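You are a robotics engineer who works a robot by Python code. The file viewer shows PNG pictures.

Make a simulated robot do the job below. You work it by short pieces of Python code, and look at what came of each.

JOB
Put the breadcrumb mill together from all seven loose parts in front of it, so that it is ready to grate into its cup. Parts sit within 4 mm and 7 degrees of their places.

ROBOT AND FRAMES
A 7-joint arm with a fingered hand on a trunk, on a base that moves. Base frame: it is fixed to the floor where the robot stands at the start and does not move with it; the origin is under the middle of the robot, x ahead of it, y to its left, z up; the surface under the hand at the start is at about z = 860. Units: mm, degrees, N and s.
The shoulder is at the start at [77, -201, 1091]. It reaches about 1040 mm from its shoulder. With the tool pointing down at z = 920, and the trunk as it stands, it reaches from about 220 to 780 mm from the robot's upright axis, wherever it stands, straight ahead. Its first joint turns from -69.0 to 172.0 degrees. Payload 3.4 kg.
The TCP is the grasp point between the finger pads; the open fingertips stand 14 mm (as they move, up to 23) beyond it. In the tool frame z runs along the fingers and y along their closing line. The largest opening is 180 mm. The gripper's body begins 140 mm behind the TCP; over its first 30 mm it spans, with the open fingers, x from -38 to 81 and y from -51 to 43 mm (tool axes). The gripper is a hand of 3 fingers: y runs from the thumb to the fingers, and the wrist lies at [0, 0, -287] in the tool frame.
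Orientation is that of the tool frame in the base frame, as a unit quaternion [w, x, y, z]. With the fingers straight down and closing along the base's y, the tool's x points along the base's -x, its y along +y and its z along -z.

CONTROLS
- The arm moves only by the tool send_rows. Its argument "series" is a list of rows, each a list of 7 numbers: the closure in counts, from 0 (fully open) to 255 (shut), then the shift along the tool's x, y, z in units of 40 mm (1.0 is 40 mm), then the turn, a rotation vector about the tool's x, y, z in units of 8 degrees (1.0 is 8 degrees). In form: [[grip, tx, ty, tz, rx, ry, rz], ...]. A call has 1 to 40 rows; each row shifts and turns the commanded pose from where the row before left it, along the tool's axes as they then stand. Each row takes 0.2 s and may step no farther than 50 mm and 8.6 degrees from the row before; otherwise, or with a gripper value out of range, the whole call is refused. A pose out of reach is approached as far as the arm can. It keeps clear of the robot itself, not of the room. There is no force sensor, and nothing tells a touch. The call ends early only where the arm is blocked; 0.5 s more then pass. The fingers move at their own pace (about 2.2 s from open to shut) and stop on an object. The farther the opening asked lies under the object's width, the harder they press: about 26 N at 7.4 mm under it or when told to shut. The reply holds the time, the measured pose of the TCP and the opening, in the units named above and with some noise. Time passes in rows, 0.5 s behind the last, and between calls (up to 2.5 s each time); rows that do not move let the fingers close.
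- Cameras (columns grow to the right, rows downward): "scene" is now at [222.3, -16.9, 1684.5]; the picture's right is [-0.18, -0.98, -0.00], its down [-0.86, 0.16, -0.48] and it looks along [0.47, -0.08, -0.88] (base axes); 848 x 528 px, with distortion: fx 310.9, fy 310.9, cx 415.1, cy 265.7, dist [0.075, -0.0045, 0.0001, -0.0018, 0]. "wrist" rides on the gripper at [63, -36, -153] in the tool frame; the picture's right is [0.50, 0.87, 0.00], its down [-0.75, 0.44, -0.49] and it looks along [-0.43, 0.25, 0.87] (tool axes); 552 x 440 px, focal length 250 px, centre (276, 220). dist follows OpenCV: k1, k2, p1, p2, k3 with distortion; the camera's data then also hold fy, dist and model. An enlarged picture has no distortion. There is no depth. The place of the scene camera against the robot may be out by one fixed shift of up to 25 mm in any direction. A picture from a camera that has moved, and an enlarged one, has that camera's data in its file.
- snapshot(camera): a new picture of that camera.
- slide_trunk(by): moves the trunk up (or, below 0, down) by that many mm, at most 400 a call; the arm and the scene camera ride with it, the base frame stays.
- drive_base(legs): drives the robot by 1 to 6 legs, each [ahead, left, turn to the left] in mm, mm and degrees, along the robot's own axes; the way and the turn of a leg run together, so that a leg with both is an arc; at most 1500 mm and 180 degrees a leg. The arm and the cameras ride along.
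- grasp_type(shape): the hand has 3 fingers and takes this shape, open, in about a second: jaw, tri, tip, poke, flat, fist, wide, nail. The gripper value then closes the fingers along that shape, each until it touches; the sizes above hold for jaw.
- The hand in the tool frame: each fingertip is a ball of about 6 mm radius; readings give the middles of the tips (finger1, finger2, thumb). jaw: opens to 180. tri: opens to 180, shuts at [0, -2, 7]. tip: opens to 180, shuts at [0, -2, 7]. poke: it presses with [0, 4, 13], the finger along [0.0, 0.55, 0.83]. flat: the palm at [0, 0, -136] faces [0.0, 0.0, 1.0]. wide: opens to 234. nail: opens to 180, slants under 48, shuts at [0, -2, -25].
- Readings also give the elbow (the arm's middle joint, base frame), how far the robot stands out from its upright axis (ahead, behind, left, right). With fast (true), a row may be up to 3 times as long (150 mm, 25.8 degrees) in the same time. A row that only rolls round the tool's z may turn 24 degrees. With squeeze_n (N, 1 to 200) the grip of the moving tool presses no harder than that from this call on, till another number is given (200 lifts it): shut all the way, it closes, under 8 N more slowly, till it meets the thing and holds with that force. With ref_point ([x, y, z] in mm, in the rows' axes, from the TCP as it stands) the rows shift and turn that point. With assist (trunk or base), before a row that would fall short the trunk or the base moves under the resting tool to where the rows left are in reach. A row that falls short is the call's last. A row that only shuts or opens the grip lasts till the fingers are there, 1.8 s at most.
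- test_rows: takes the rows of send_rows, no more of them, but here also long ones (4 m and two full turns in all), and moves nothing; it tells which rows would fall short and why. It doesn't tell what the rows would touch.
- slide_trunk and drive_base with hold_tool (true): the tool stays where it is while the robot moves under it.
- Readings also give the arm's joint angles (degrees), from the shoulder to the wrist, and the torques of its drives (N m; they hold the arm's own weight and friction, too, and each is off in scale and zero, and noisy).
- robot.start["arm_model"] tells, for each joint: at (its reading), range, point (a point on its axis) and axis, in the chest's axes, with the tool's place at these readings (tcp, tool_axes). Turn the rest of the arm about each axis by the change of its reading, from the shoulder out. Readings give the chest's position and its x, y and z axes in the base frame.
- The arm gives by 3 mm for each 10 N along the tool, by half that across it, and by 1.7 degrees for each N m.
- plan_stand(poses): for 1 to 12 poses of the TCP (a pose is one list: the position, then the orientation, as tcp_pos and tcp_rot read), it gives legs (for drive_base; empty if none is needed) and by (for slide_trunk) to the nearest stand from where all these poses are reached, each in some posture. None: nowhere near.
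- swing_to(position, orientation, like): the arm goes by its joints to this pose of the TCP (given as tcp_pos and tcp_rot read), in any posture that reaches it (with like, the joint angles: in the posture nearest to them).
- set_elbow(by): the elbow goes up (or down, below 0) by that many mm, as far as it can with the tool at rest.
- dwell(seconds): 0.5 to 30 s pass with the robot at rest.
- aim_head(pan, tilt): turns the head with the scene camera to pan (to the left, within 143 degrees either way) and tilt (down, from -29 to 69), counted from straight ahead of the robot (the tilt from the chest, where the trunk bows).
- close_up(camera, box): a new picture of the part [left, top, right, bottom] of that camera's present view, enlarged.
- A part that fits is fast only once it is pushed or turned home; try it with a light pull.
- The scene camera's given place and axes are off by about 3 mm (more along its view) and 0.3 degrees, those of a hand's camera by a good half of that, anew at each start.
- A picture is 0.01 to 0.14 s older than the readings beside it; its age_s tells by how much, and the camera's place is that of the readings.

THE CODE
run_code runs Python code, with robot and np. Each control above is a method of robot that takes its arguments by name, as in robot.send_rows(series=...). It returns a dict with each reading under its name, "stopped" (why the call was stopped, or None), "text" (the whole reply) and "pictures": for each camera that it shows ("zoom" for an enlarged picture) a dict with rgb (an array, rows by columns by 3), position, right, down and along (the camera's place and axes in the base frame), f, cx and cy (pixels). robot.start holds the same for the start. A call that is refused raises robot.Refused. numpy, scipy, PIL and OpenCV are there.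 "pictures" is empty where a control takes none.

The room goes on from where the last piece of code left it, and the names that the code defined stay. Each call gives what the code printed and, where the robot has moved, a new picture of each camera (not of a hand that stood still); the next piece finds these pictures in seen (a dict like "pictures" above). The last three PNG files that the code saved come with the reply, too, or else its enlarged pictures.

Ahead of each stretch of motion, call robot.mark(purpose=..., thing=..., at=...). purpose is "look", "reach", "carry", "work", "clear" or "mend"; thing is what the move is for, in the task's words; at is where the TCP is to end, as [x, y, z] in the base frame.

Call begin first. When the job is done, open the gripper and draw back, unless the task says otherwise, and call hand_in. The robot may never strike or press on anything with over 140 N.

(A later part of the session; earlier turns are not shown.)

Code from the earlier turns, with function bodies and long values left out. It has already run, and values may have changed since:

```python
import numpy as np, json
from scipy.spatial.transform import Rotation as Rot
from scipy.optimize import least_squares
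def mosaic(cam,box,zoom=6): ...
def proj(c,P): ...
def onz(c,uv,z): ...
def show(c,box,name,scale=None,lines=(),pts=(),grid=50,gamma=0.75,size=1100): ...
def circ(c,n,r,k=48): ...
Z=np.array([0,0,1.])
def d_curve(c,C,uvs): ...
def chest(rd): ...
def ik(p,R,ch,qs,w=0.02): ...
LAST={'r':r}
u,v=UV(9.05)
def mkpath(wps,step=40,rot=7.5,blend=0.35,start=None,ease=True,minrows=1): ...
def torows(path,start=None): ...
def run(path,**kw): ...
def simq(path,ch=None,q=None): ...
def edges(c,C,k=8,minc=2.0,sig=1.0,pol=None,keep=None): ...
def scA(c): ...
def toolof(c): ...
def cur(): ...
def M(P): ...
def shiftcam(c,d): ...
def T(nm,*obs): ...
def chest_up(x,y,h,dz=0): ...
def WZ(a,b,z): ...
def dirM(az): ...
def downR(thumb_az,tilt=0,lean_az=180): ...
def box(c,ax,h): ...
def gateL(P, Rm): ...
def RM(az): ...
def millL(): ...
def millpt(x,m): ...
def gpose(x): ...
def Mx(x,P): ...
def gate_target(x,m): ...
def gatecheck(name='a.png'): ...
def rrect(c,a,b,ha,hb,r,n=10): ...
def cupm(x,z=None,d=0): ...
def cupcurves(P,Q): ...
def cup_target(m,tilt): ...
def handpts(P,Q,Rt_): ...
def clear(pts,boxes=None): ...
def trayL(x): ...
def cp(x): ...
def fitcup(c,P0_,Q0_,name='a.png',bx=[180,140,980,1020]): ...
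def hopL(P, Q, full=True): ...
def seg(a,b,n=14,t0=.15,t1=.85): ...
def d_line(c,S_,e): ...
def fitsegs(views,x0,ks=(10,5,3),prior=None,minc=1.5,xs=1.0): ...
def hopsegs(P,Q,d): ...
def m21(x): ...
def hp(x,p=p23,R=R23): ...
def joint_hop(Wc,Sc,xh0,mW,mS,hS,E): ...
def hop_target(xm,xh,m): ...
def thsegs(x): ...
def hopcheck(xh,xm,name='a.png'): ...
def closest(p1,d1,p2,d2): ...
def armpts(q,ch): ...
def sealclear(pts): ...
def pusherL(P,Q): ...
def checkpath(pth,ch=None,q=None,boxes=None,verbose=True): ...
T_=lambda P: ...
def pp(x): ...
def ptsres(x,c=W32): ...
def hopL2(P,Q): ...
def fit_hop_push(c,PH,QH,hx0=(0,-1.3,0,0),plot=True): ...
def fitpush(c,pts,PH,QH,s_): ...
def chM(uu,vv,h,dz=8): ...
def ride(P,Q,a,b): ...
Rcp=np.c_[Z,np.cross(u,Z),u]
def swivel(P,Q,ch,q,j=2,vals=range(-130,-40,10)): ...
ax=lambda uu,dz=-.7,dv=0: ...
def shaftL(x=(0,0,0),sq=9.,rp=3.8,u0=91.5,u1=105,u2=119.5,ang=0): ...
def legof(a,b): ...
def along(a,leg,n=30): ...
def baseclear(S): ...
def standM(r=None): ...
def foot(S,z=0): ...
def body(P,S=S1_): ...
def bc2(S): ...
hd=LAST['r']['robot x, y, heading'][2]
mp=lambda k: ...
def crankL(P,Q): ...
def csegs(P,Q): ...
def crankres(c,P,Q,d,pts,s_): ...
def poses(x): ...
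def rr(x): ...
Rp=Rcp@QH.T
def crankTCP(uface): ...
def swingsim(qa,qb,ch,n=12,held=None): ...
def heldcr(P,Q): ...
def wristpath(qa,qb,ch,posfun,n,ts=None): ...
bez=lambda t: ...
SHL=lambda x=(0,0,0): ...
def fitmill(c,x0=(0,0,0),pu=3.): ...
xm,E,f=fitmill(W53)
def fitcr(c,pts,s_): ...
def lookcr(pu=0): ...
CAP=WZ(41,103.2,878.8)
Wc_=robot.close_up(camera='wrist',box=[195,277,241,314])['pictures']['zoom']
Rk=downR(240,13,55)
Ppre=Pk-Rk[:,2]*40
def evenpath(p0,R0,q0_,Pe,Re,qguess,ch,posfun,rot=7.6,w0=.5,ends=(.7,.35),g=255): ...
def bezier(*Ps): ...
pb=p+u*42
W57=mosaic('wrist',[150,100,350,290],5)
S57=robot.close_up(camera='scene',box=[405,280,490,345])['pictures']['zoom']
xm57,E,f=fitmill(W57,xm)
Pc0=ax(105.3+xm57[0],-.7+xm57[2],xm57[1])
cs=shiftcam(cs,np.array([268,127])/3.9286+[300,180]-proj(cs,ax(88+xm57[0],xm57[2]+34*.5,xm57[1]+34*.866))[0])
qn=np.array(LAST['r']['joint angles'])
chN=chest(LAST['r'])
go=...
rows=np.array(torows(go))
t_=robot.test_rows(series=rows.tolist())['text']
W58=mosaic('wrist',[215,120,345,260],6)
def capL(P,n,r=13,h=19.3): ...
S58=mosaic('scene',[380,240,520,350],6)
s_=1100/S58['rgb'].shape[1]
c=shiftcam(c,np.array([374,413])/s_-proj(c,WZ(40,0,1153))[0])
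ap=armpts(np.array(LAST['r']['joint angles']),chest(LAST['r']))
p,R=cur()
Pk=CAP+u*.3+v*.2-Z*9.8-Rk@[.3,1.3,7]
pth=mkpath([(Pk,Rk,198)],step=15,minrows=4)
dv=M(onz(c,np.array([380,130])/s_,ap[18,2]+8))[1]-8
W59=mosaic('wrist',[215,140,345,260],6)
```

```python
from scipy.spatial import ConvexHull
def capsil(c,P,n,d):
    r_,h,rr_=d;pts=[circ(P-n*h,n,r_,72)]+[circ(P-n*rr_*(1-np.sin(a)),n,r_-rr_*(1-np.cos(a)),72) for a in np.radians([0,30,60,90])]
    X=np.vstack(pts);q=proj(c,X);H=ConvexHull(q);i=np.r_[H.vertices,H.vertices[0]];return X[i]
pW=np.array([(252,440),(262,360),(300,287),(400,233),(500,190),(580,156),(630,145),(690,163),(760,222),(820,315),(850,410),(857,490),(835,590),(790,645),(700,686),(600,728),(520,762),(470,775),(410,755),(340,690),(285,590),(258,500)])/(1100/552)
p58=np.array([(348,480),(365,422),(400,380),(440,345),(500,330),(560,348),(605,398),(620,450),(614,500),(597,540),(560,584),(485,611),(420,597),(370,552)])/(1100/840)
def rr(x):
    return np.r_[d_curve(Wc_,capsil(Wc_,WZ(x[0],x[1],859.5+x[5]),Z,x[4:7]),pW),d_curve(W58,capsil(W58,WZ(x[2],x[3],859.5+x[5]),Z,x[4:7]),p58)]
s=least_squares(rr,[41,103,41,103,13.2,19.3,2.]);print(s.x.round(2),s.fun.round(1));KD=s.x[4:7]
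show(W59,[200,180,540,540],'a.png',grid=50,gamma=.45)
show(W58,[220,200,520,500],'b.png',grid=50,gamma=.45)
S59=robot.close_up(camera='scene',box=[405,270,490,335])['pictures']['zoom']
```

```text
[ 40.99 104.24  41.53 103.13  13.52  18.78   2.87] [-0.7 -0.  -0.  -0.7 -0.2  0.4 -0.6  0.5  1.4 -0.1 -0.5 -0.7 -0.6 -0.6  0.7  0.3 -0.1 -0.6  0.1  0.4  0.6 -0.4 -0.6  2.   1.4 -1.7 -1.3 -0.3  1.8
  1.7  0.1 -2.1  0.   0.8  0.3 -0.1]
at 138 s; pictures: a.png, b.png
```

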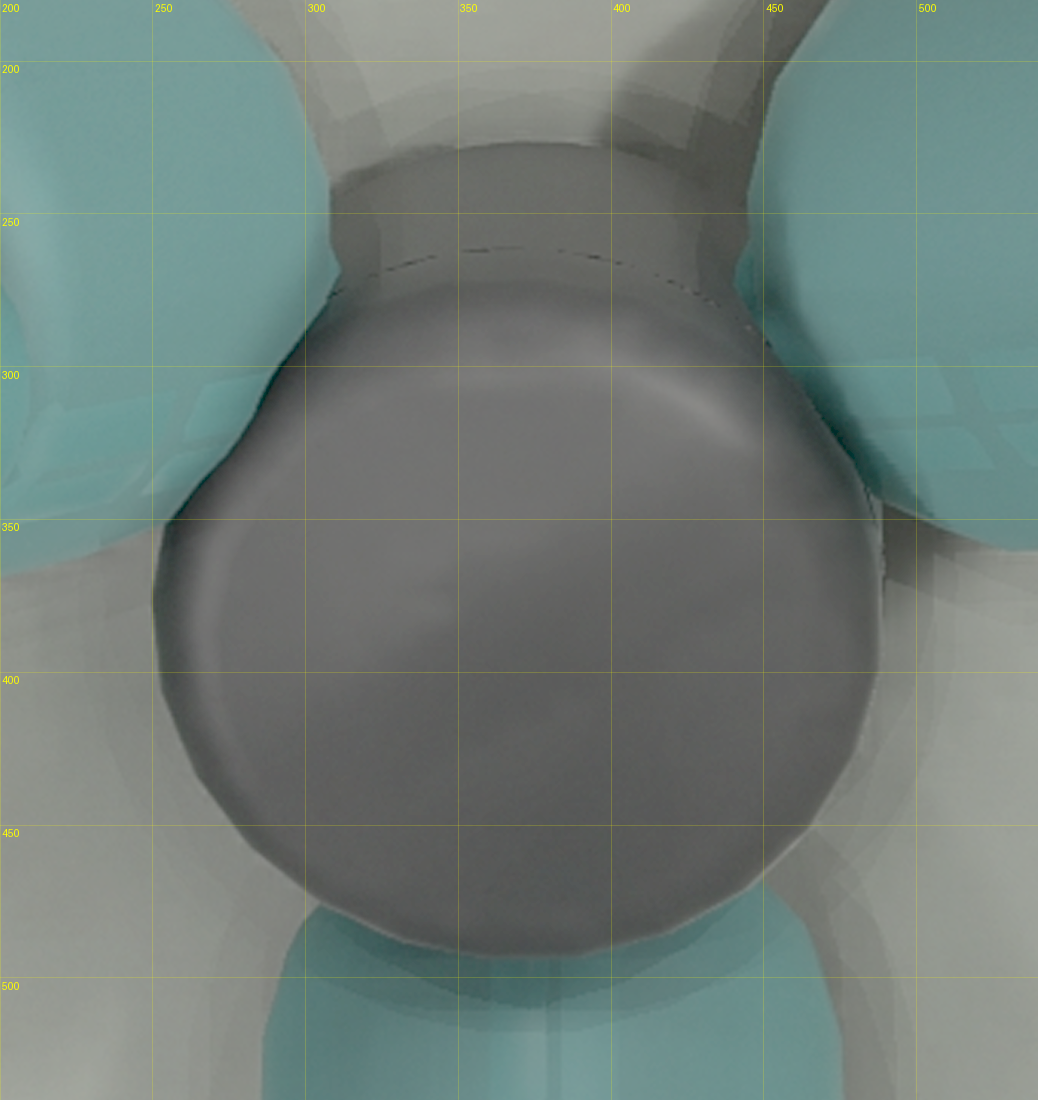

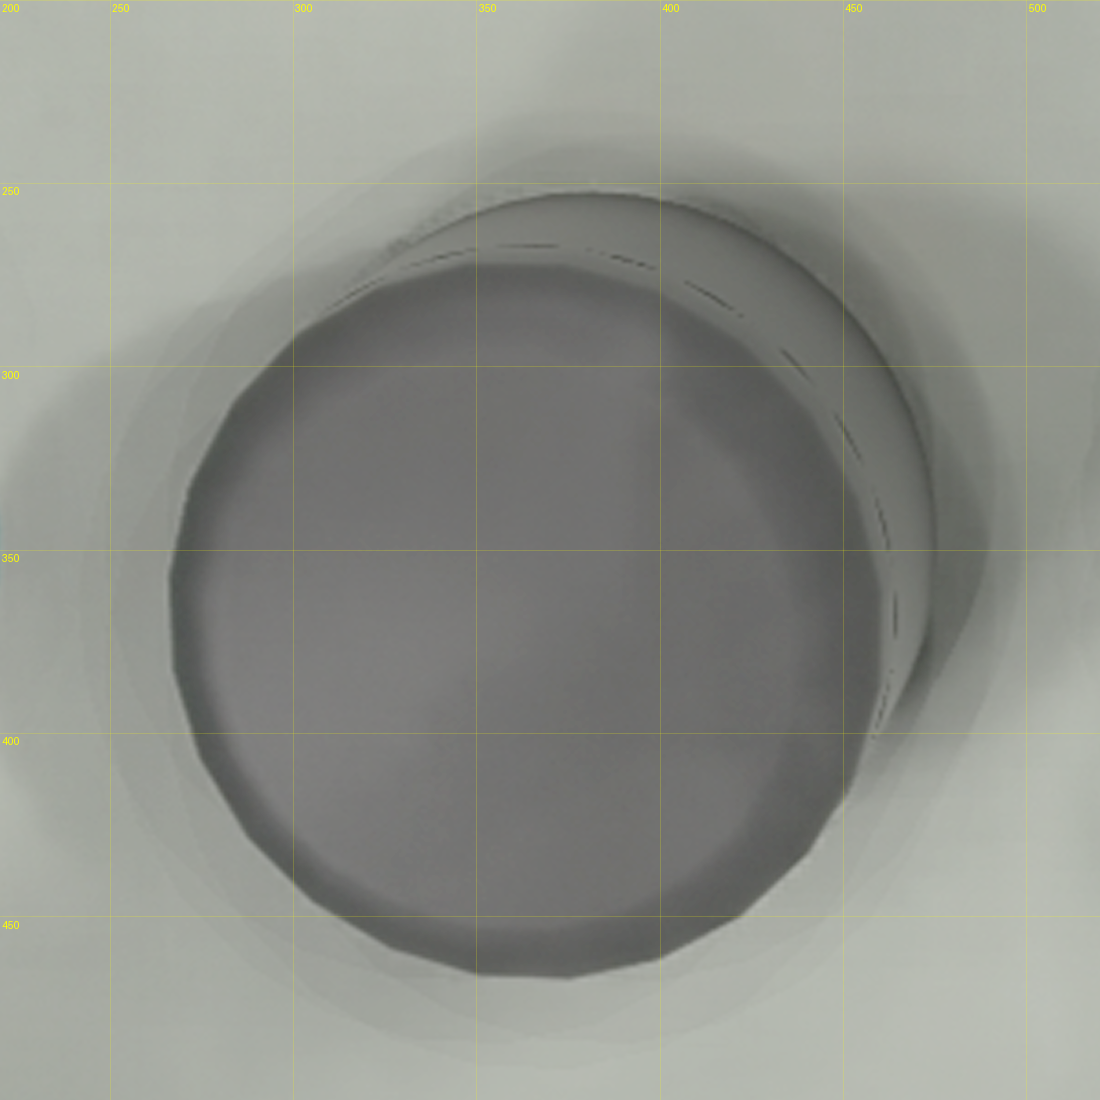

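```python
g58=lambda a:np.array(a,float)/(1100/300)+[220,200]
sil58=g58([(170,580),(190,487),(235,400),(300,335),(420,234),(500,204),(590,192),(700,210),(800,267),(880,357),(925,460),(935,550),(927,650),(905,700),(850,792),(810,853),(740,917),(660,960),(570,978),(475,974),(390,947),(312,900),(246,836),(198,757),(172,667)])
seam58=g58([(350,296),(440,257),(530,245),(630,261),(710,295),(795,362),(850,435),(884,525),(896,615),(882,712)])
def rr(x):
    P=WZ(x[2],x[3],859.5+x[5])
    return np.r_[d_curve(Wc_,capsil(Wc_,WZ(x[0],x[1],859.5+x[5]),Z,x[4:7]),pW),d_curve(W58,capsil(W58,P,Z,x[4:7]),sil58),d_curve(W58,circ(P-Z*x[7],Z,x[4],96),seam58)]
s=least_squares(rr,[41,103,41,103,13.5,19,2.8,6]);print(s.x.round(2),np.abs(s.fun).max());KD=s.x[4:7];KS=s.x[7]
def fitcap(c,sil,seam,P0,n0,pw=(5,15)):
    a=np.cross(n0,[.3,.5,.1]);a/=np.linalg.norm(a);b=np.cross(n0,a)
    f=lambda x:(P0+x[:3],Rot.from_rotvec(np.radians(a*x[3]+b*x[4])).apply(n0))
    def rr(x):
        P,n=f(x);return np.r_[d_curve(c,capsil(c,P,n,KD),sil),d_curve(c,circ(P-n*KS,n,KD[0],96),seam) if len(seam) else [],x[:3]/pw[0],x[3:]/pw[1]]
    s=least_squares(rr,np.zeros(5));print('cap fit',s.x.round(2),'max res',np.abs(s.fun).max().round(1));return f(s.x)
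g59=lambda a:np.array(a,float)/(1100/360)+[200,180]
sil59=g59([(333,183),(420,154),(535,142),(600,145),(690,163),(884,560),(879,662),(856,750),(810,826),(750,887),(668,932),(585,955),(495,955),(402,941),(320,905),(250,848),(197,777),(163,695),(153,605),(163,525)])
seam59=g59([(340,292),(410,265),(505,248),(580,252),(665,277),(715,300),(752,334),(872,510)])
Pc,nc=fitcap(W59,sil59,seam59,CAP,Z)
p2,R2=toolof(W59);print('top',np.r_[M(Pc)[:2],Pc[2]].round(1),'axis',(RM(0).T@nc).round(3),'tilt',np.degrees(np.arccos(nc[2])).round(1),'in tool',(R2.T@(Pc-p2)).round(2),(R2.T@nc).round(3))
print('lowest',(Pc-nc*KD[1])[2]-KD[0]*np.sqrt(1-nc[2]**2))
for t in LAST['r']['fingertips']:
    d=p2+R2@np.array(t)-Pc;print('tip under top',round(-d@nc,1),'radius',round(np.linalg.norm(d-nc*(d@nc)),1))
show(W59,[200,180,540,540],'a.png',grid=0,gamma=.45,lines=[capsil(W59,Pc,nc,KD),circ(Pc-nc*KS,nc,KD[0])])
```

```text
[ 40.95 104.27  41.47 103.14  13.55  18.67   2.75   5.81] 1.9569935528157603
cap fit [ 1.82  2.25  2.41 10.35  0.98] max res 2.9
top [ 43.2 105.1 881.2] axis [0.1  0.15 0.98] tilt 10.4 in tool [-1.02  0.92 -3.51] [ 0.   -0.04 -1.  ]
lowest 860.3989279519224
tip under top 11.5 radius 15.1
tip under top 10.6 radius 17.3
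tip under top 8.8 radius 16.6
at 138 s; pictures: a.png
```

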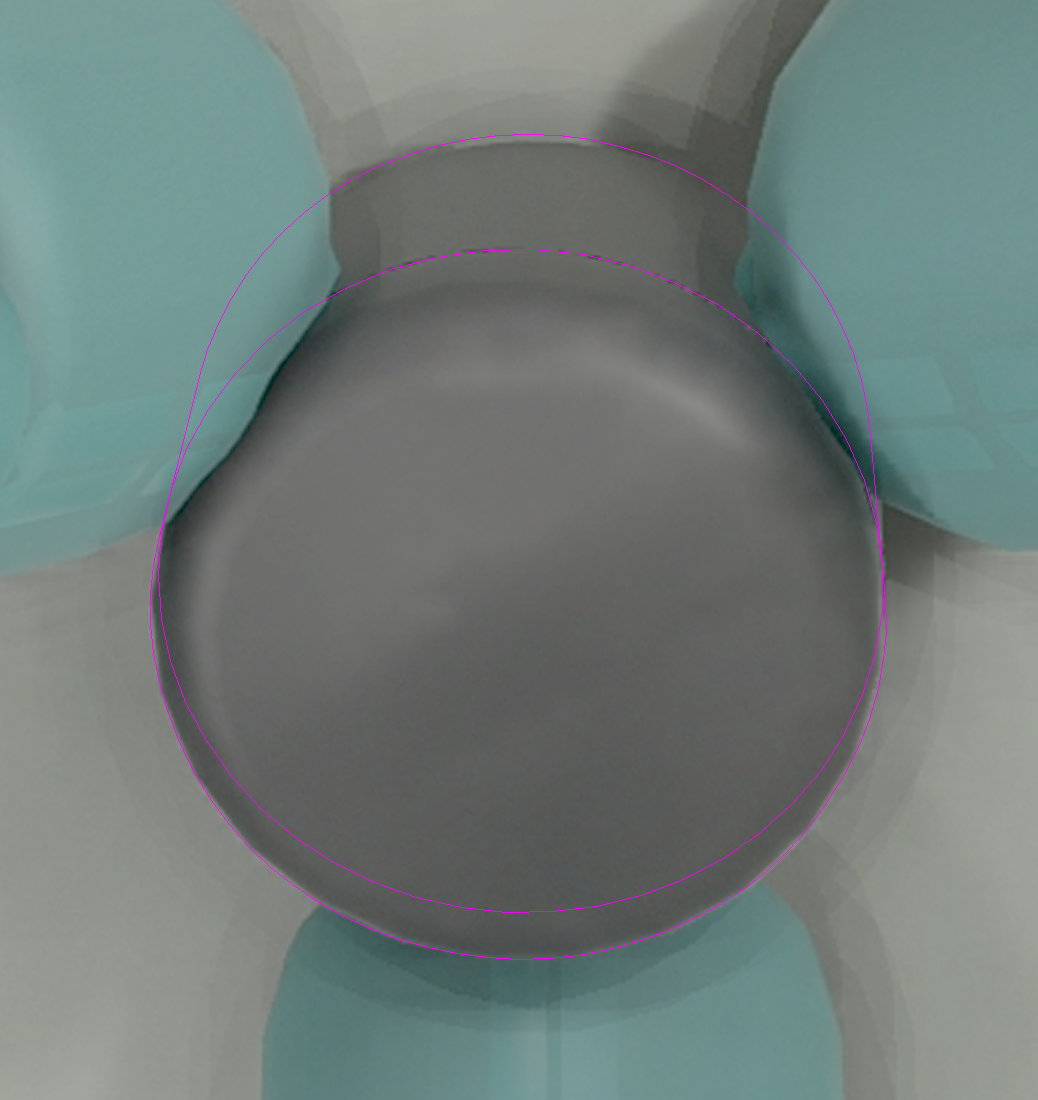

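```python
PKH=R2.T@(Pc-p2);NKH=R2.T@nc
def rot_to(a,b):
    c_=np.cross(a,b);return Rot.from_rotvec(c_/np.linalg.norm(c_)*np.arctan2(np.linalg.norm(c_),a@b)).as_matrix()
Rp2=rot_to(Rp@NKH,u)@Rp
Pe=ax(117.5+9+KD[1],-.7,-.6)+u*.8-Rp2@PKH
p,R=cur();qn=np.array(LAST['r']['joint angles']);chN=chest(LAST['r'])
up=[(p-R[:,2]*d,R,255) for d in(5,17,36)]
p1=up[-1][0]
go=evenpath(p1,R,qn,Pe,Rp2,np.array([60,58,-123,82,37,63,76.]),chN,bezier(p1,p1-R[:,2]*70,WZ(165,150,1010),WZ(200,15,1008),Pe),w0=.8)
pth=up+go
checkpath(pth,chN,qn)
rows=np.array(torows(pth));print((np.linalg.norm(rows[:,4:],axis=1)*8).round(1),(np.linalg.norm(rows[:,1:4],axis=1)*40).round(1))
t_=robot.test_rows(series=rows.tolist())['text'];print(t_)
```

```text
[ 42. 105. 883.] [  82.   14. -122.   55.  119.  -59.   79.] 0.0 (39.8, 'plate') 41.7 (317, 78) (87, 5)
[ 44. 107. 895.] [  83.   15. -122.   57.  119.  -59.   79.] 0.0 (45.8, 'plate') 47.0 (317, 78) (95, 5)
[ 46. 111. 913.] [  85.   16. -122.   58.  120.  -60.   80.] 0.0 (58.5, 'plate') 57.5 (317, 78) (106, 4)
[ 49. 113. 925.] [  88.   20. -123.   67.  117.  -54.   79.] 0.0 (62.5, 'hopper') 50.5 (299, 78) (127, 4)
[ 55. 116. 939.] [  91.   26. -125.   77.  113.  -46.   79.] 0.0 (57.8, 'hopper') 50.9 (274, 78) (152, 3)
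[ 65. 119. 952.] [  93.   33. -126.   85.  109.  -38.   79.] 0.0 (57.5, 'hopper') 65.5 (249, 78) (173, 3)
[ 77. 120. 963.] [  94.   39. -127.   92.  104.  -29.   78.] 0.0 (49.4, 'hopper') 90.8 (228, 78) (171, 13)
[ 91. 119. 973.] [  94.   45. -129.   98.   99.  -21.   79.] 0.0 (54.1, 'hopper') 117.0 (209, 78) (162, 14)
[106. 115. 982.] [  93.   51. -130.  102.   92.  -12.   79.] 0.0 (71.7, 'hopper') 135.5 (190, 78) (144, 18)
[122. 108. 990.] [  88.   58. -127.  105.   83.   -5.   81.] 0.0 (68.4, 'barrel') 157.3 (174, 78) (124, 18)
[138.  97. 996.] [  84.   63. -125.  108.   81.    3.   76.] 0.0 (65.4, 'barrel') 182.2 (159, 78) (110, 18)
[ 152.   82. 1002.] [  82.   66. -129.  108.   74.   15.   77.] 0.0 (63.5, 'barrel') 166.7 (148, 78) (99, 18)
[ 162.   63. 1005.] [  79.   67. -132.  107.   67.   26.   77.] 0.0 (55.1, 'pin') 130.6 (140, 78) (93, 18)
[ 167.   43. 1007.] [  76.   67. -134.  104.   61.   37.   76.] 0.0 (43.6, 'pin') 99.7 (121, 79) (93, 18)
[ 166.   26. 1009.] [  74.   65. -135.  100.   55.   46.   76.] 0.0 (34.5, 'pin') 77.4 (109, 79) (97, 18)
[ 161.   13. 1009.] [  72.   62. -137.   95.   50.   54.   75.] 0.0 (27.3, 'pin') 66.4 (103, 79) (103, 18)
[ 153.    4. 1009.] [  71.   58. -137.   89.   46.   61.   75.] 0.0 (20.1, 'pin') 68.6 (105, 79) (112, 18)
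[ 146.   -1. 1010.] [  70.   55. -138.   84.   43.   66.   74.] 0.0 (13.8, 'pin') 64.4 (109, 79) (121, 18)
[ 143.   -2. 1010.] [  70.   54. -138.   82.   42.   68.   74.] 0.0 (10.3, 'pin') 57.9 (112, 79) (127, 18)
[0.  0.  0.  6.1 7.6 7.6 7.6 7.6 7.6 7.6 7.6 7.6 7.6 7.6 7.6 7.6 7.6 5.3 2.7] [ 5.  12.  19.  12.2 15.8 16.3 16.6 17.1 17.9 19.  20.5 21.8 22.1 20.2 17.1 14.1 12.2  8.1  4.1]
every row is in reach
fingertips at the last pose, as now bent (base frame): [[657.0, 126.0, 1024.0], [654.0, 142.0, 1000.0], [660.0, 113.0, 1001.0]]
at 138 s; pictures: scene, wrist
```

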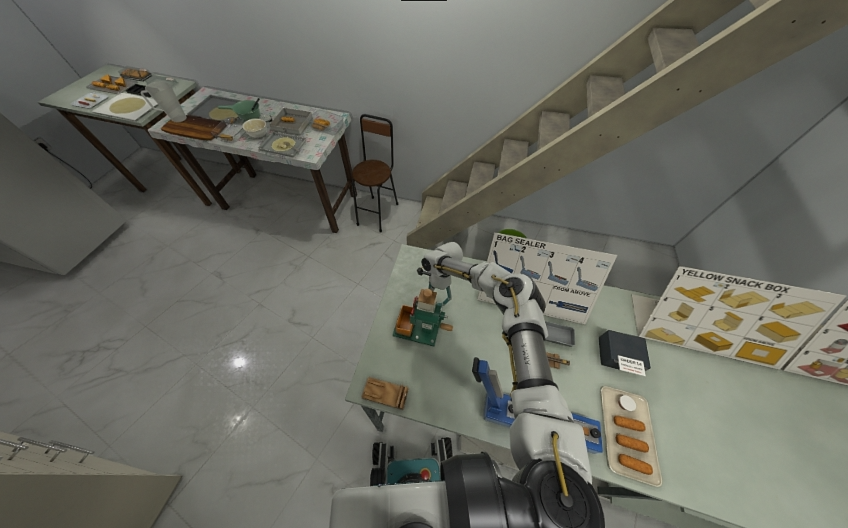

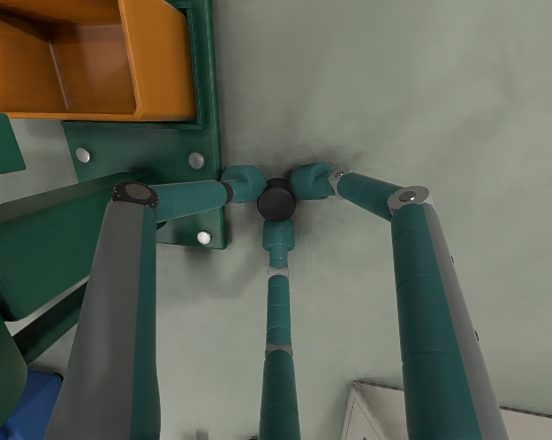

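```python
best=None
for q3 in(-115,-105,-95):
    qg,_,_=ik(Pe,Rp2,chN,np.array([58+(q3+123)*-.6,58,q3,80,37+(q3+123)*-.7,62,76+(q3+123)*.45]))
    go=evenpath(p1,R,qn,Pe,Rp2,qg,chN,bezier(p1,p1-R[:,2]*70,WZ(165,150,1010),WZ(200,15,1008),Pe),w0=.8)
    sq=simq(up+go,chN,qn);q3s=[q[2] for q,_,_ in sq]
    cl=min(clear(armpts(q,chN))[0] for q,_,_ in sq);sc=min(sealclear(armpts(q,chN))[0] for q,_,_ in sq);hc=min(clear(handpts(P,Q,17))[0] for P,Q,_ in go[:-2])
    print(qg.round(),np.round(q3s),cl,sc,hc)
    if best is None or abs(q3s[-1]+118)<best[0]:best=(abs(q3s[-1]+118),go,cl,sc,hc)
pth=up+best[1];assert best[2]>35 and best[3]>60 and best[4]>15
rows=np.array(torows(pth));t_=robot.test_rows(series=rows.tolist())['text'];print(t_)
assert 'every row is in reach' in t_ and np.linalg.norm(rows[:,4:],axis=1).max()*8<8.55
robot.mark(purpose='carry',thing='cap',at=[float(a) for a in Pe])
r=run(pth)
W60=mosaic('wrist',[222,110,337,240],6);S60=robot.close_up(camera='scene',box=[405,280,490,345])['pictures']['zoom'];S60['head']=hd
p2,R2=toolof(W60);Pc,nc=p2+R2@PKH,R2@NKH
show(W60,[0,0,690,780],'a.png',grid=50,gamma=.5)
show(W60,[0,0,690,780],'b.png',grid=0,gamma=.5,lines=[capsil(W60,Pc,nc,KD),circ(Pc-nc*KS,nc,KD[0])])
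show(S60,[300,180,580,460],'c.png',grid=20,gamma=.55)
```

```text
[  56.   58. -116.   80.   29.   64.   83.] [-122. -122. -122. -123. -125. -126. -127. -129. -130. -125. -119. -123. -126. -129. -131. -132. -133. -133. -134.] 41.7 87 22.0
[  49.   59. -106.   78.   23.   63.   87.] [-122. -122. -122. -123. -124. -126. -127. -129. -130. -122. -114. -117. -120. -123. -125. -126. -128. -128. -128.] 41.7 87 22.3
[ 43.  59. -96.  77.  16.  62.  91.] [-122. -122. -122. -123. -124. -125. -126. -128. -131. -125. -114. -109. -113. -116. -118. -120. -122. -123. -123. -124.] 41.7 87 22.2
every row is in reach
fingertips at the last pose, as now bent (base frame): [[656.0, 126.0, 1024.0], [654.0, 142.0, 1000.0], [660.0, 113.0, 1001.0]]
20 rows; err pos(u,v,z) [-1.03 -1.64 -0.61] rot(u,v,z) [-0.23  0.1  -0.12]
t 142.6 tcp [663.3, 125.5, 1010.0] [0.691, 0.254, -0.667, -0.119] w 23.0 
 tips [[11.8, 7.5, 6.9], [-15.1, 8.6, 7.3], [0.0, -16.4, 5.9]] 
 q [53.4, 58.7, -111.9, 80.6, 26.3, 62.0, 83.9] tau [22.35, 6.06, 7.15, 2.25, -0.02, 0.6, -0.1] 
 elbow [1114.6, -4.3, 1283.4] base [740.9, -402.5, 116.4] chest [747.2, -400.8, 1429.4] [-535.0, 8.0]
at 143 s; pictures: scene, wrist, a.png, b.png, c.png
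```

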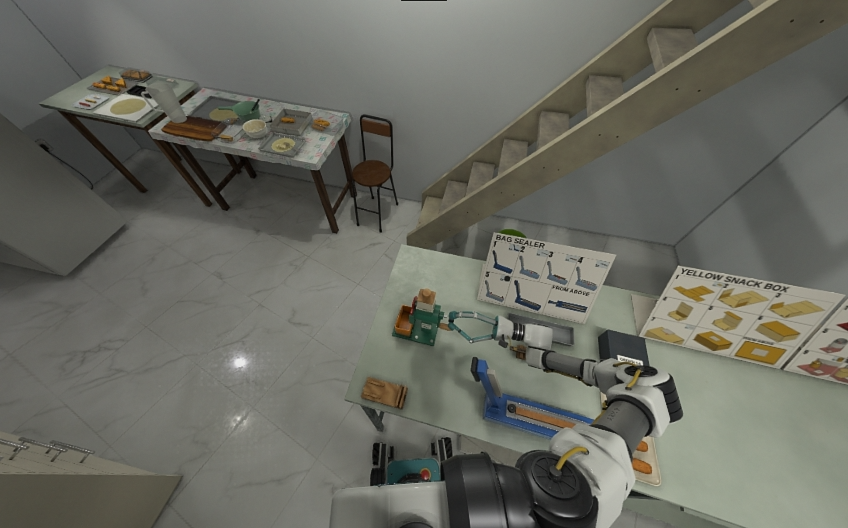

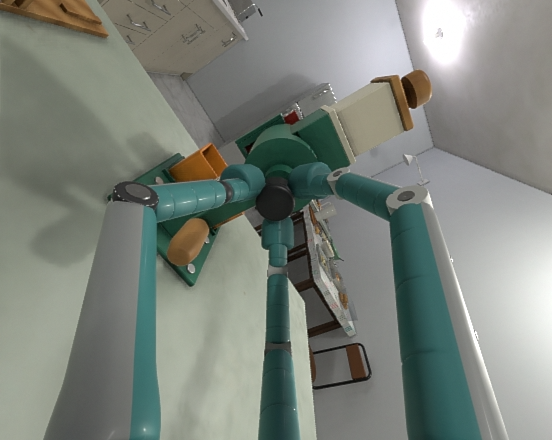

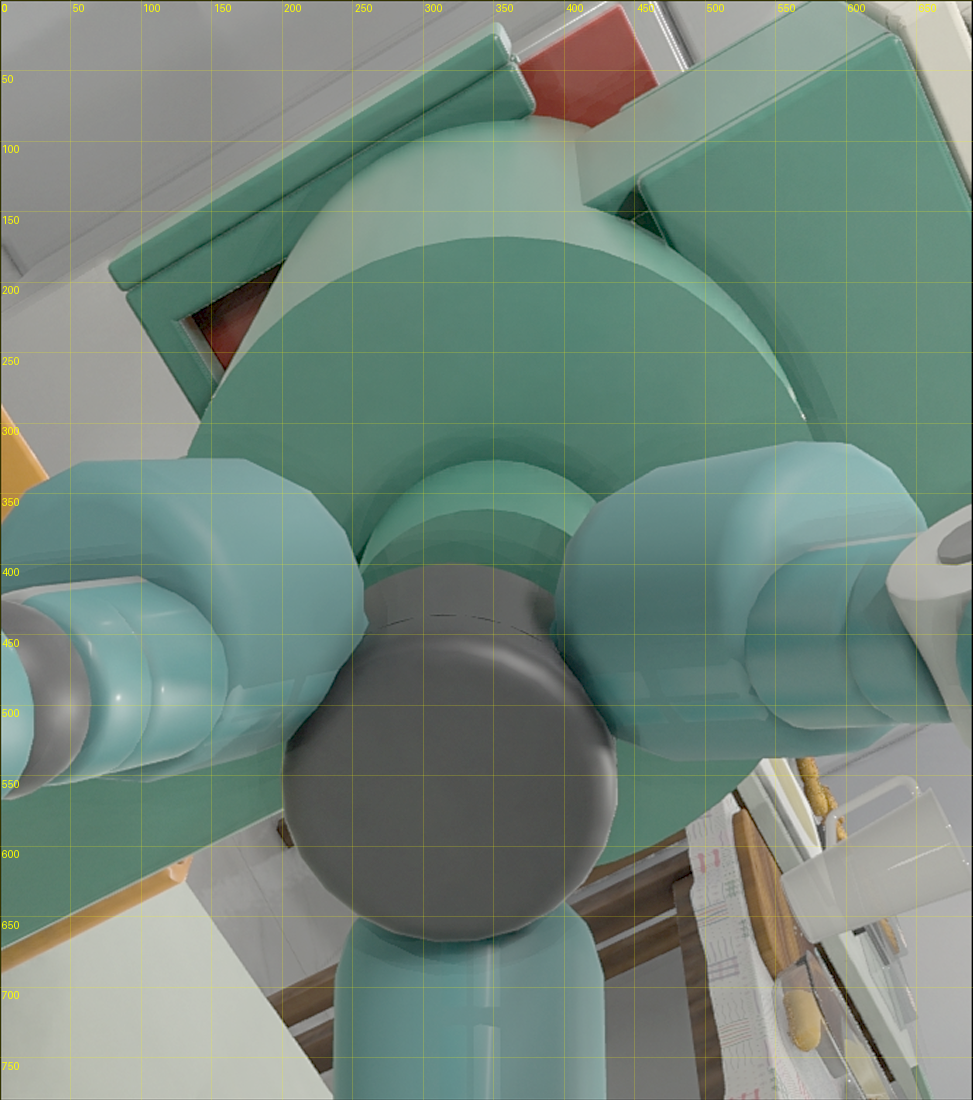

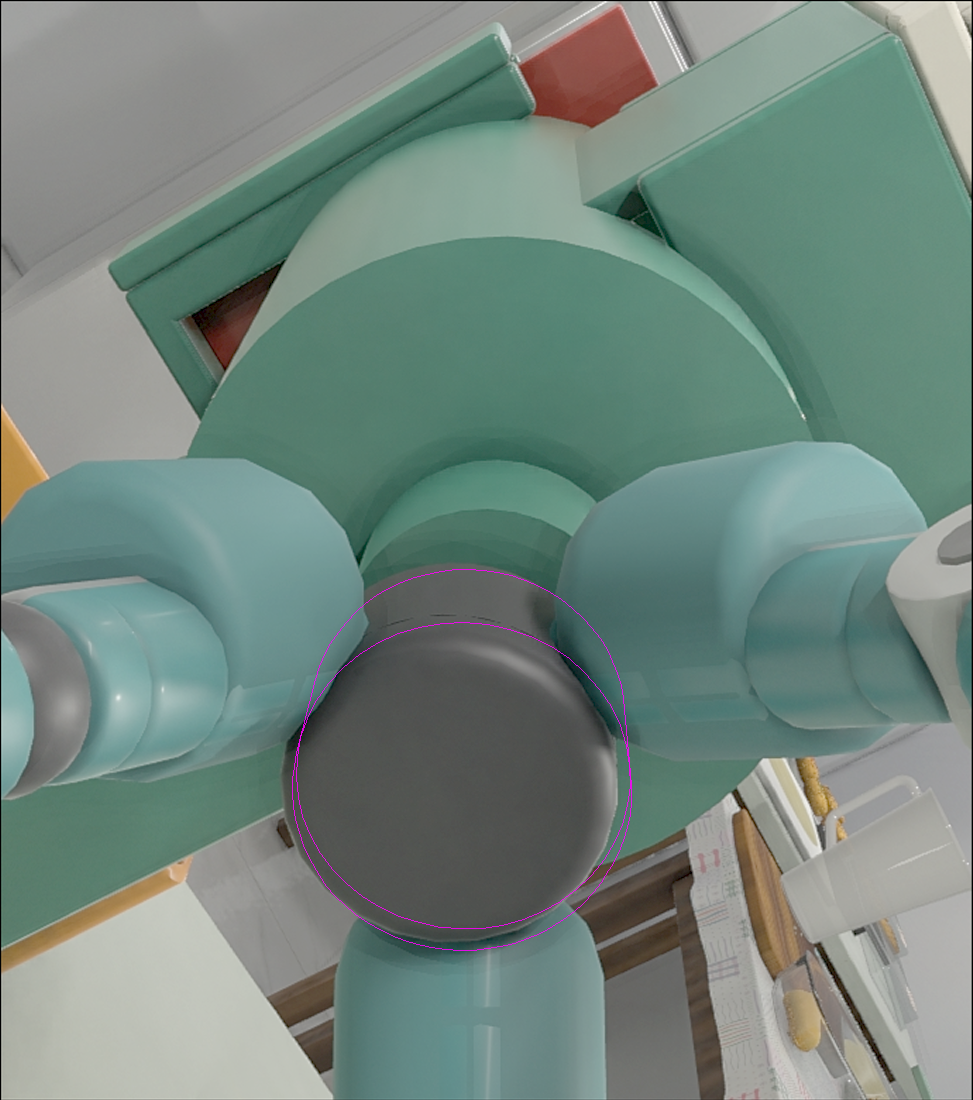

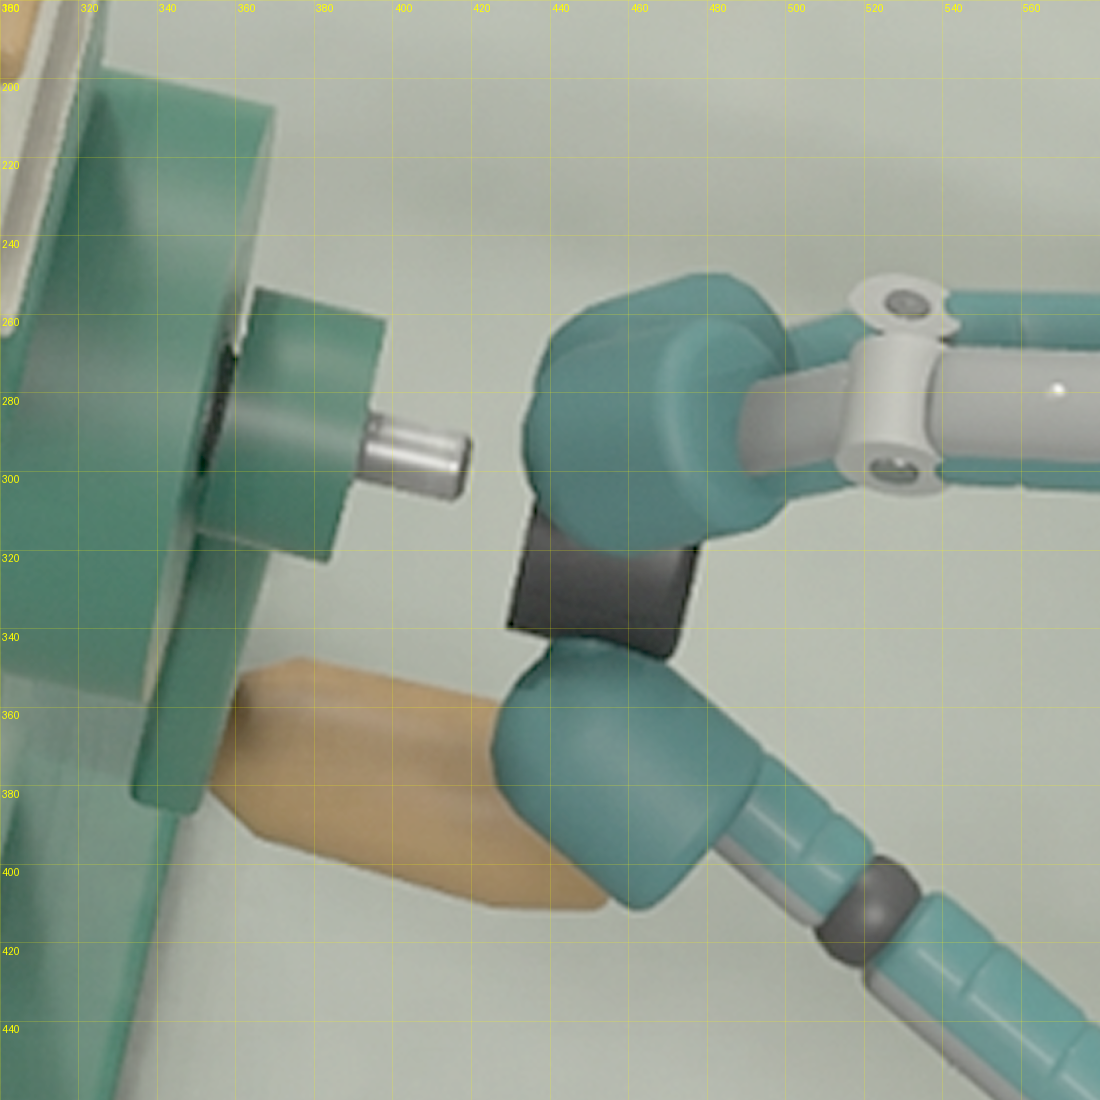

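```python
def autoedges(c,C,k=4,minc=1.0,keep=None): return edges(c,C,k=k,minc=minc,keep=keep)
g60=lambda a:np.array(a,float)/(1100/780)
# refine the hand-picked points by enlarging
show(W60,[180,370,470,690],'a.png',grid=20,gamma=.45)
show(S60,[370,260,500,370],'b.png',grid=10,gamma=.55)
show(W57,[580,340,690,460],'c.png',grid=10,gamma=.7)
```

```text
at 143 s; pictures: a.png, b.png, c.png
```

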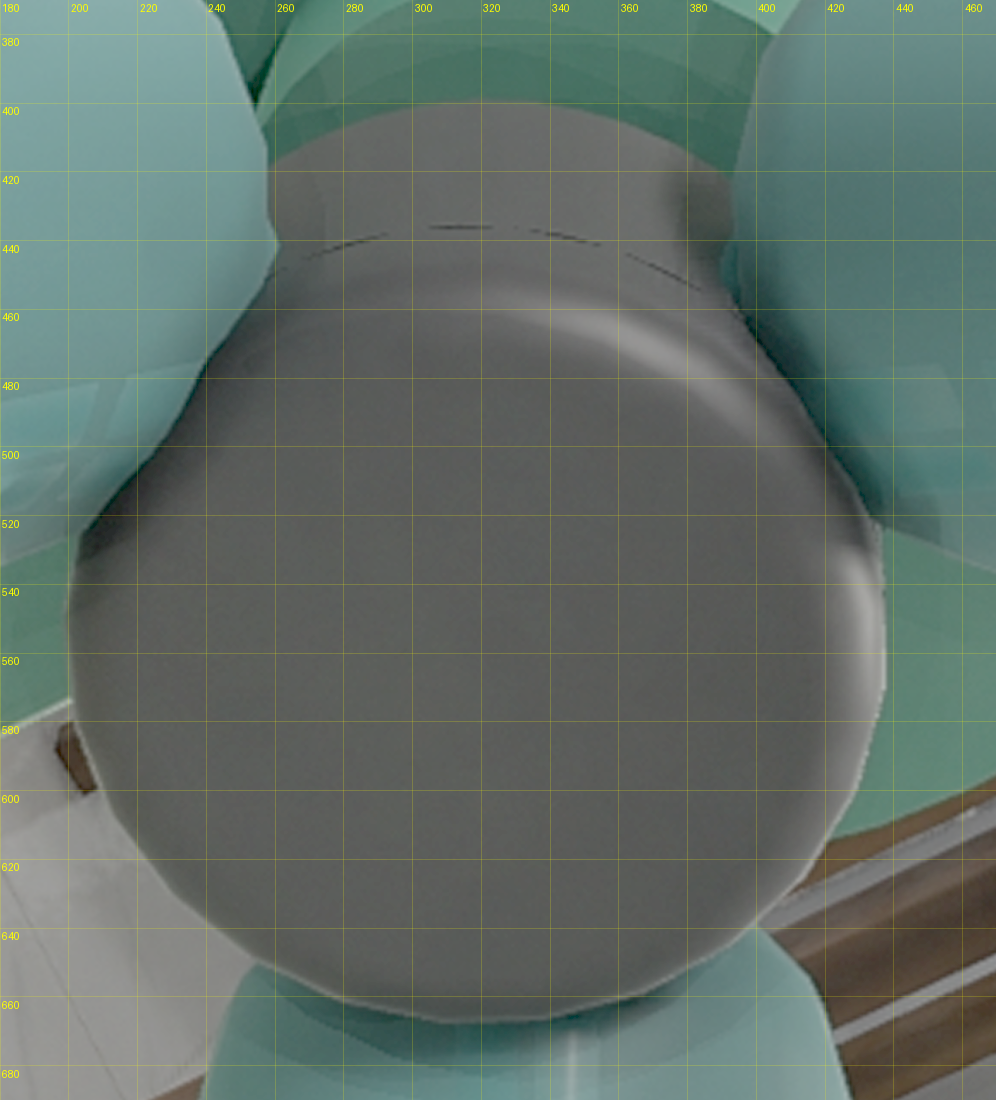

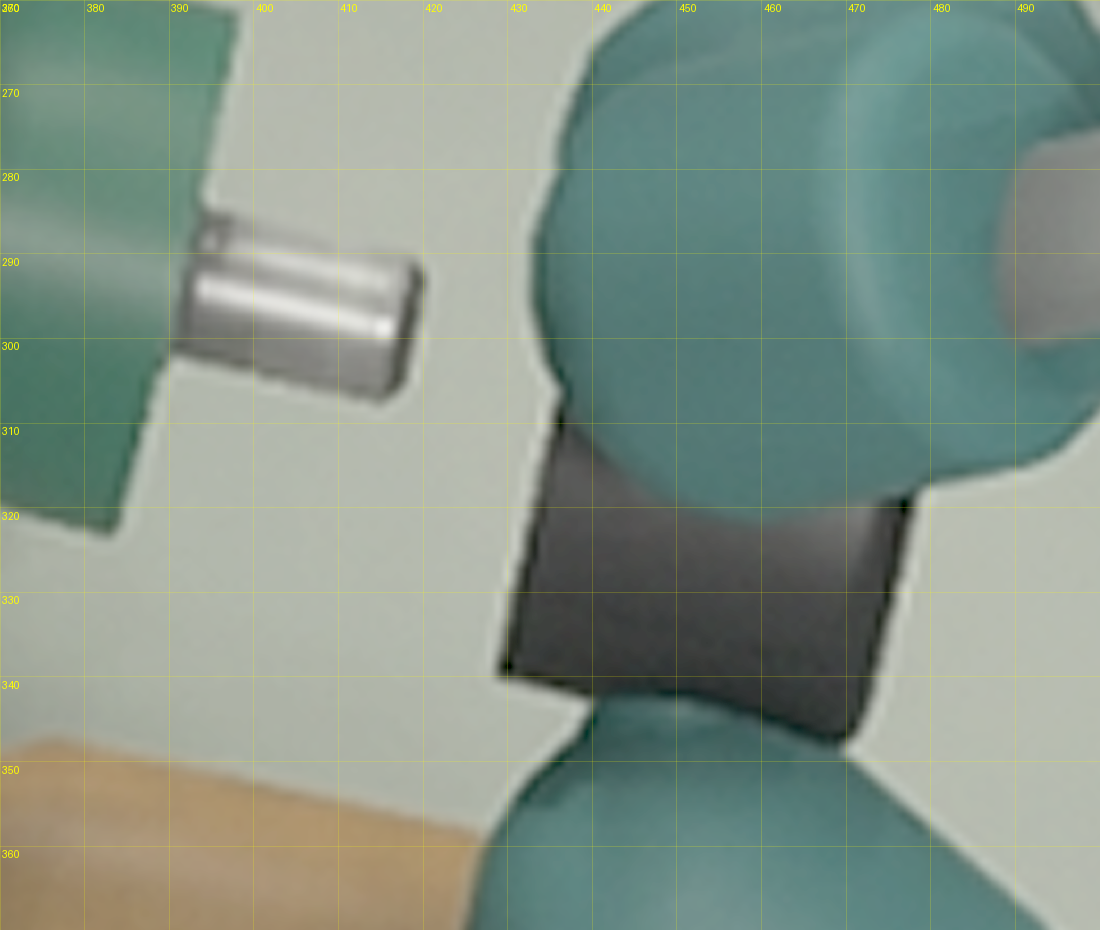

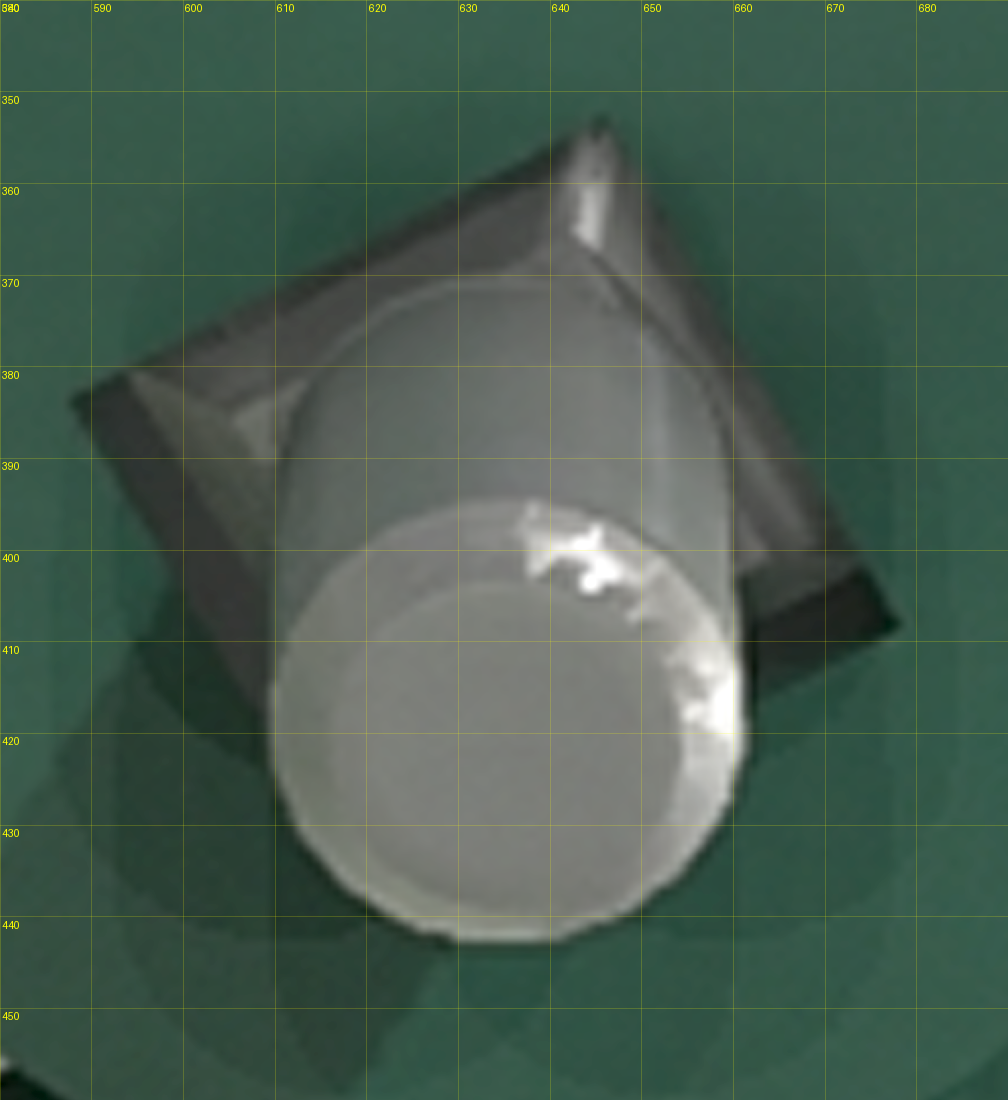

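```python
gA=lambda a:np.array(a,float)/(1100/320)+[180,370]
sil60=gA([(272,163),(340,128),(410,107),(490,100),(570,107),(650,133),(725,175),(883,560),(886,680),(858,787),(805,877),(760,922),(725,947),(640,995),(545,1019),(445,1021),(342,1001),(250,957),(172,896),(113,817),(78,727),(68,625),(78,540)])
seam60=gA([(310,257),(375,237),(460,227),(570,239),(640,260),(695,287)])
_,E57,_=fitmill(W57,xm);_,E60,_=fitmill(W60,xm);E57=E57[0];E60=E60[0];print(len(E57),len(E60))
cS=scA(S60)
def cylsil(c,P,n,r_,h): return capsil(c,P,n,(r_,h,.01))
def unpack(x):
    n=np.array([1,x[14],x[15]]);n=RM(0)@n/np.linalg.norm(n)
    return x[0:3],x[3:6],x[6:9],shiftcam(cS,x[9:11]),Pc+x[11:14],n,x[16]
tipof=lambda m,t:ax(t[0]+m[0],t[2]+m[2],t[1]+m[1])
def rr(x):
    m,m57,t,cs,P,n,rp=unpack(x);o=[]
    o.append(d_curve(W57,circ(ax(88+m57[0],m57[2],m57[1]),u,34,120),E57)*.5)
    o.append(d_curve(W60,circ(ax(88+m[0],m[2],m[1]),u,34,120),E60)*.5)
    T57=tipof(m57,t);o.append(proj(W57,T57)[0]-[635.0,421.2]);o.append(d_curve(W57,circ(T57-u,u,rp),[(609.2,418.5),(661.3,419),(635,394.5),(635,443)]))
    o.append(d_curve(W60,capsil(W60,P,n,KD),sil60)*.7);o.append(d_curve(W60,circ(P-n*KS,n,KD[0],96),seam60)*.7)
    T=tipof(m,t)
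    o.append(d_curve(cs,capsil(cs,T,u,(rp,20,1.)),[(390.5,302.0),(414,307.4),(395,284.8),(417,290.0),(420.2,293.5),(417.8,304.5)])*3)
    o.append(d_curve(cs,capsil(cs,P,n,KD),[(429.3,338.5),(435.7,308),(431,340.7),(440,342.8),(466,348.2),(478.3,319),(473.3,340.5)])*3)
    o.append(d_curve(cs,cylsil(cs,ax(88+m[0],m[2],m[1]),u,34,30),[(367,206.6),(335,199.5),(369.3,209.5),(310,353),(335,358.4)])*2)
    o.append([(t[1])/.7,(t[2]+.7)/.7,(t[0]-117.5)/1.5,(rp-4)/.2])
    return np.concatenate(o)
x0=np.r_[0,-1,0,xm57,117.5,0,-.7,np.array([419,299])-proj(cS,ax(117.5))[0],0,0,0,0,0,4.]
s=least_squares(rr,x0,loss='soft_l1');print(s.x.round(2));print(s.fun[len(E57)+len(E60):].round(1))
m,m57,tP,cs,Pk_,nk_,rp=unpack(s.x);T=tipof(m,tP)
J=s.jac;C=np.linalg.inv(J.T@J)
def off(x):
    m,m57,t,cs,P,n,rp=unpack(x);return RM(0).T@(P-n*KD[1]-tipof(m,t))
G=np.array([(off(s.x+np.eye(17)[i]*1e-3)-off(s.x))/1e-3 for i in range(17)]).T
print('cap mouth - pin tip',off(s.x).round(2),'sd',np.sqrt(np.diag(G@C@G.T)).round(2),'axis deg',np.degrees(s.x[14:16]).round(1),np.degrees(np.sqrt(np.diag(C)[14:16])).round(1))
show(cs,[340,230,510,380],'b.png',grid=0,gamma=.55,lines=[capsil(cs,Pk_,nk_,KD),capsil(cs,T,u,(rp,12,1.)),cylsil(cs,ax(88+m[0],m[2],m[1]),u,34,30),np.array([T-u*30,T+u*40]),(np.array([Pk_,Pk_-nk_*40]),(0,255,255,255))])
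show(W60,[0,0,690,780],'a.png',grid=0,gamma=.5,lines=[capsil(W60,Pk_,nk_,KD),circ(Pk_-nk_*KS,nk_,KD[0]),circ(ax(88+m[0],m[2],m[1]),u,34),circ(T,u,4),(circ(Pk_-nk_*KD[1],nk_,4),(0,255,255,255))])
```

```text
43 42
[ -0.15  -0.79   0.54   3.76  -1.16   1.13 117.77  -0.43  -0.71  19.99 -18.08  -0.58  -0.9   -0.74  -0.    -0.01   3.9 ]
[ 0.2  0.2  0.6  0.8  0.4  0.6  0.1  0.1  0.   0.2  0.   0.2  0.1  0.2  0.3  0.1 -0.4 -0.   0.5 -0.   0.1  0.3  0.1  0.1 -0.3 -0.4 -0.1  0.7  0.3
  0.5  0.3  0.2 -0.1  0.   0.   0.5  0.9  0.5  0.7 -0.1  0.1  0.4  0.3 -0.2 -0.1  1.6 -0.3  0.5  2.7  3.2 -0.5  1.   1.8 -0.6 -0.   0.2 -0.5]
cap mouth - pin tip [ 7.93 -1.84 -1.79] sd [0.15 0.18 0.25] axis deg [-0.  -0.3] [0.4 0.5]
at 143 s; pictures: b.png, a.png
```

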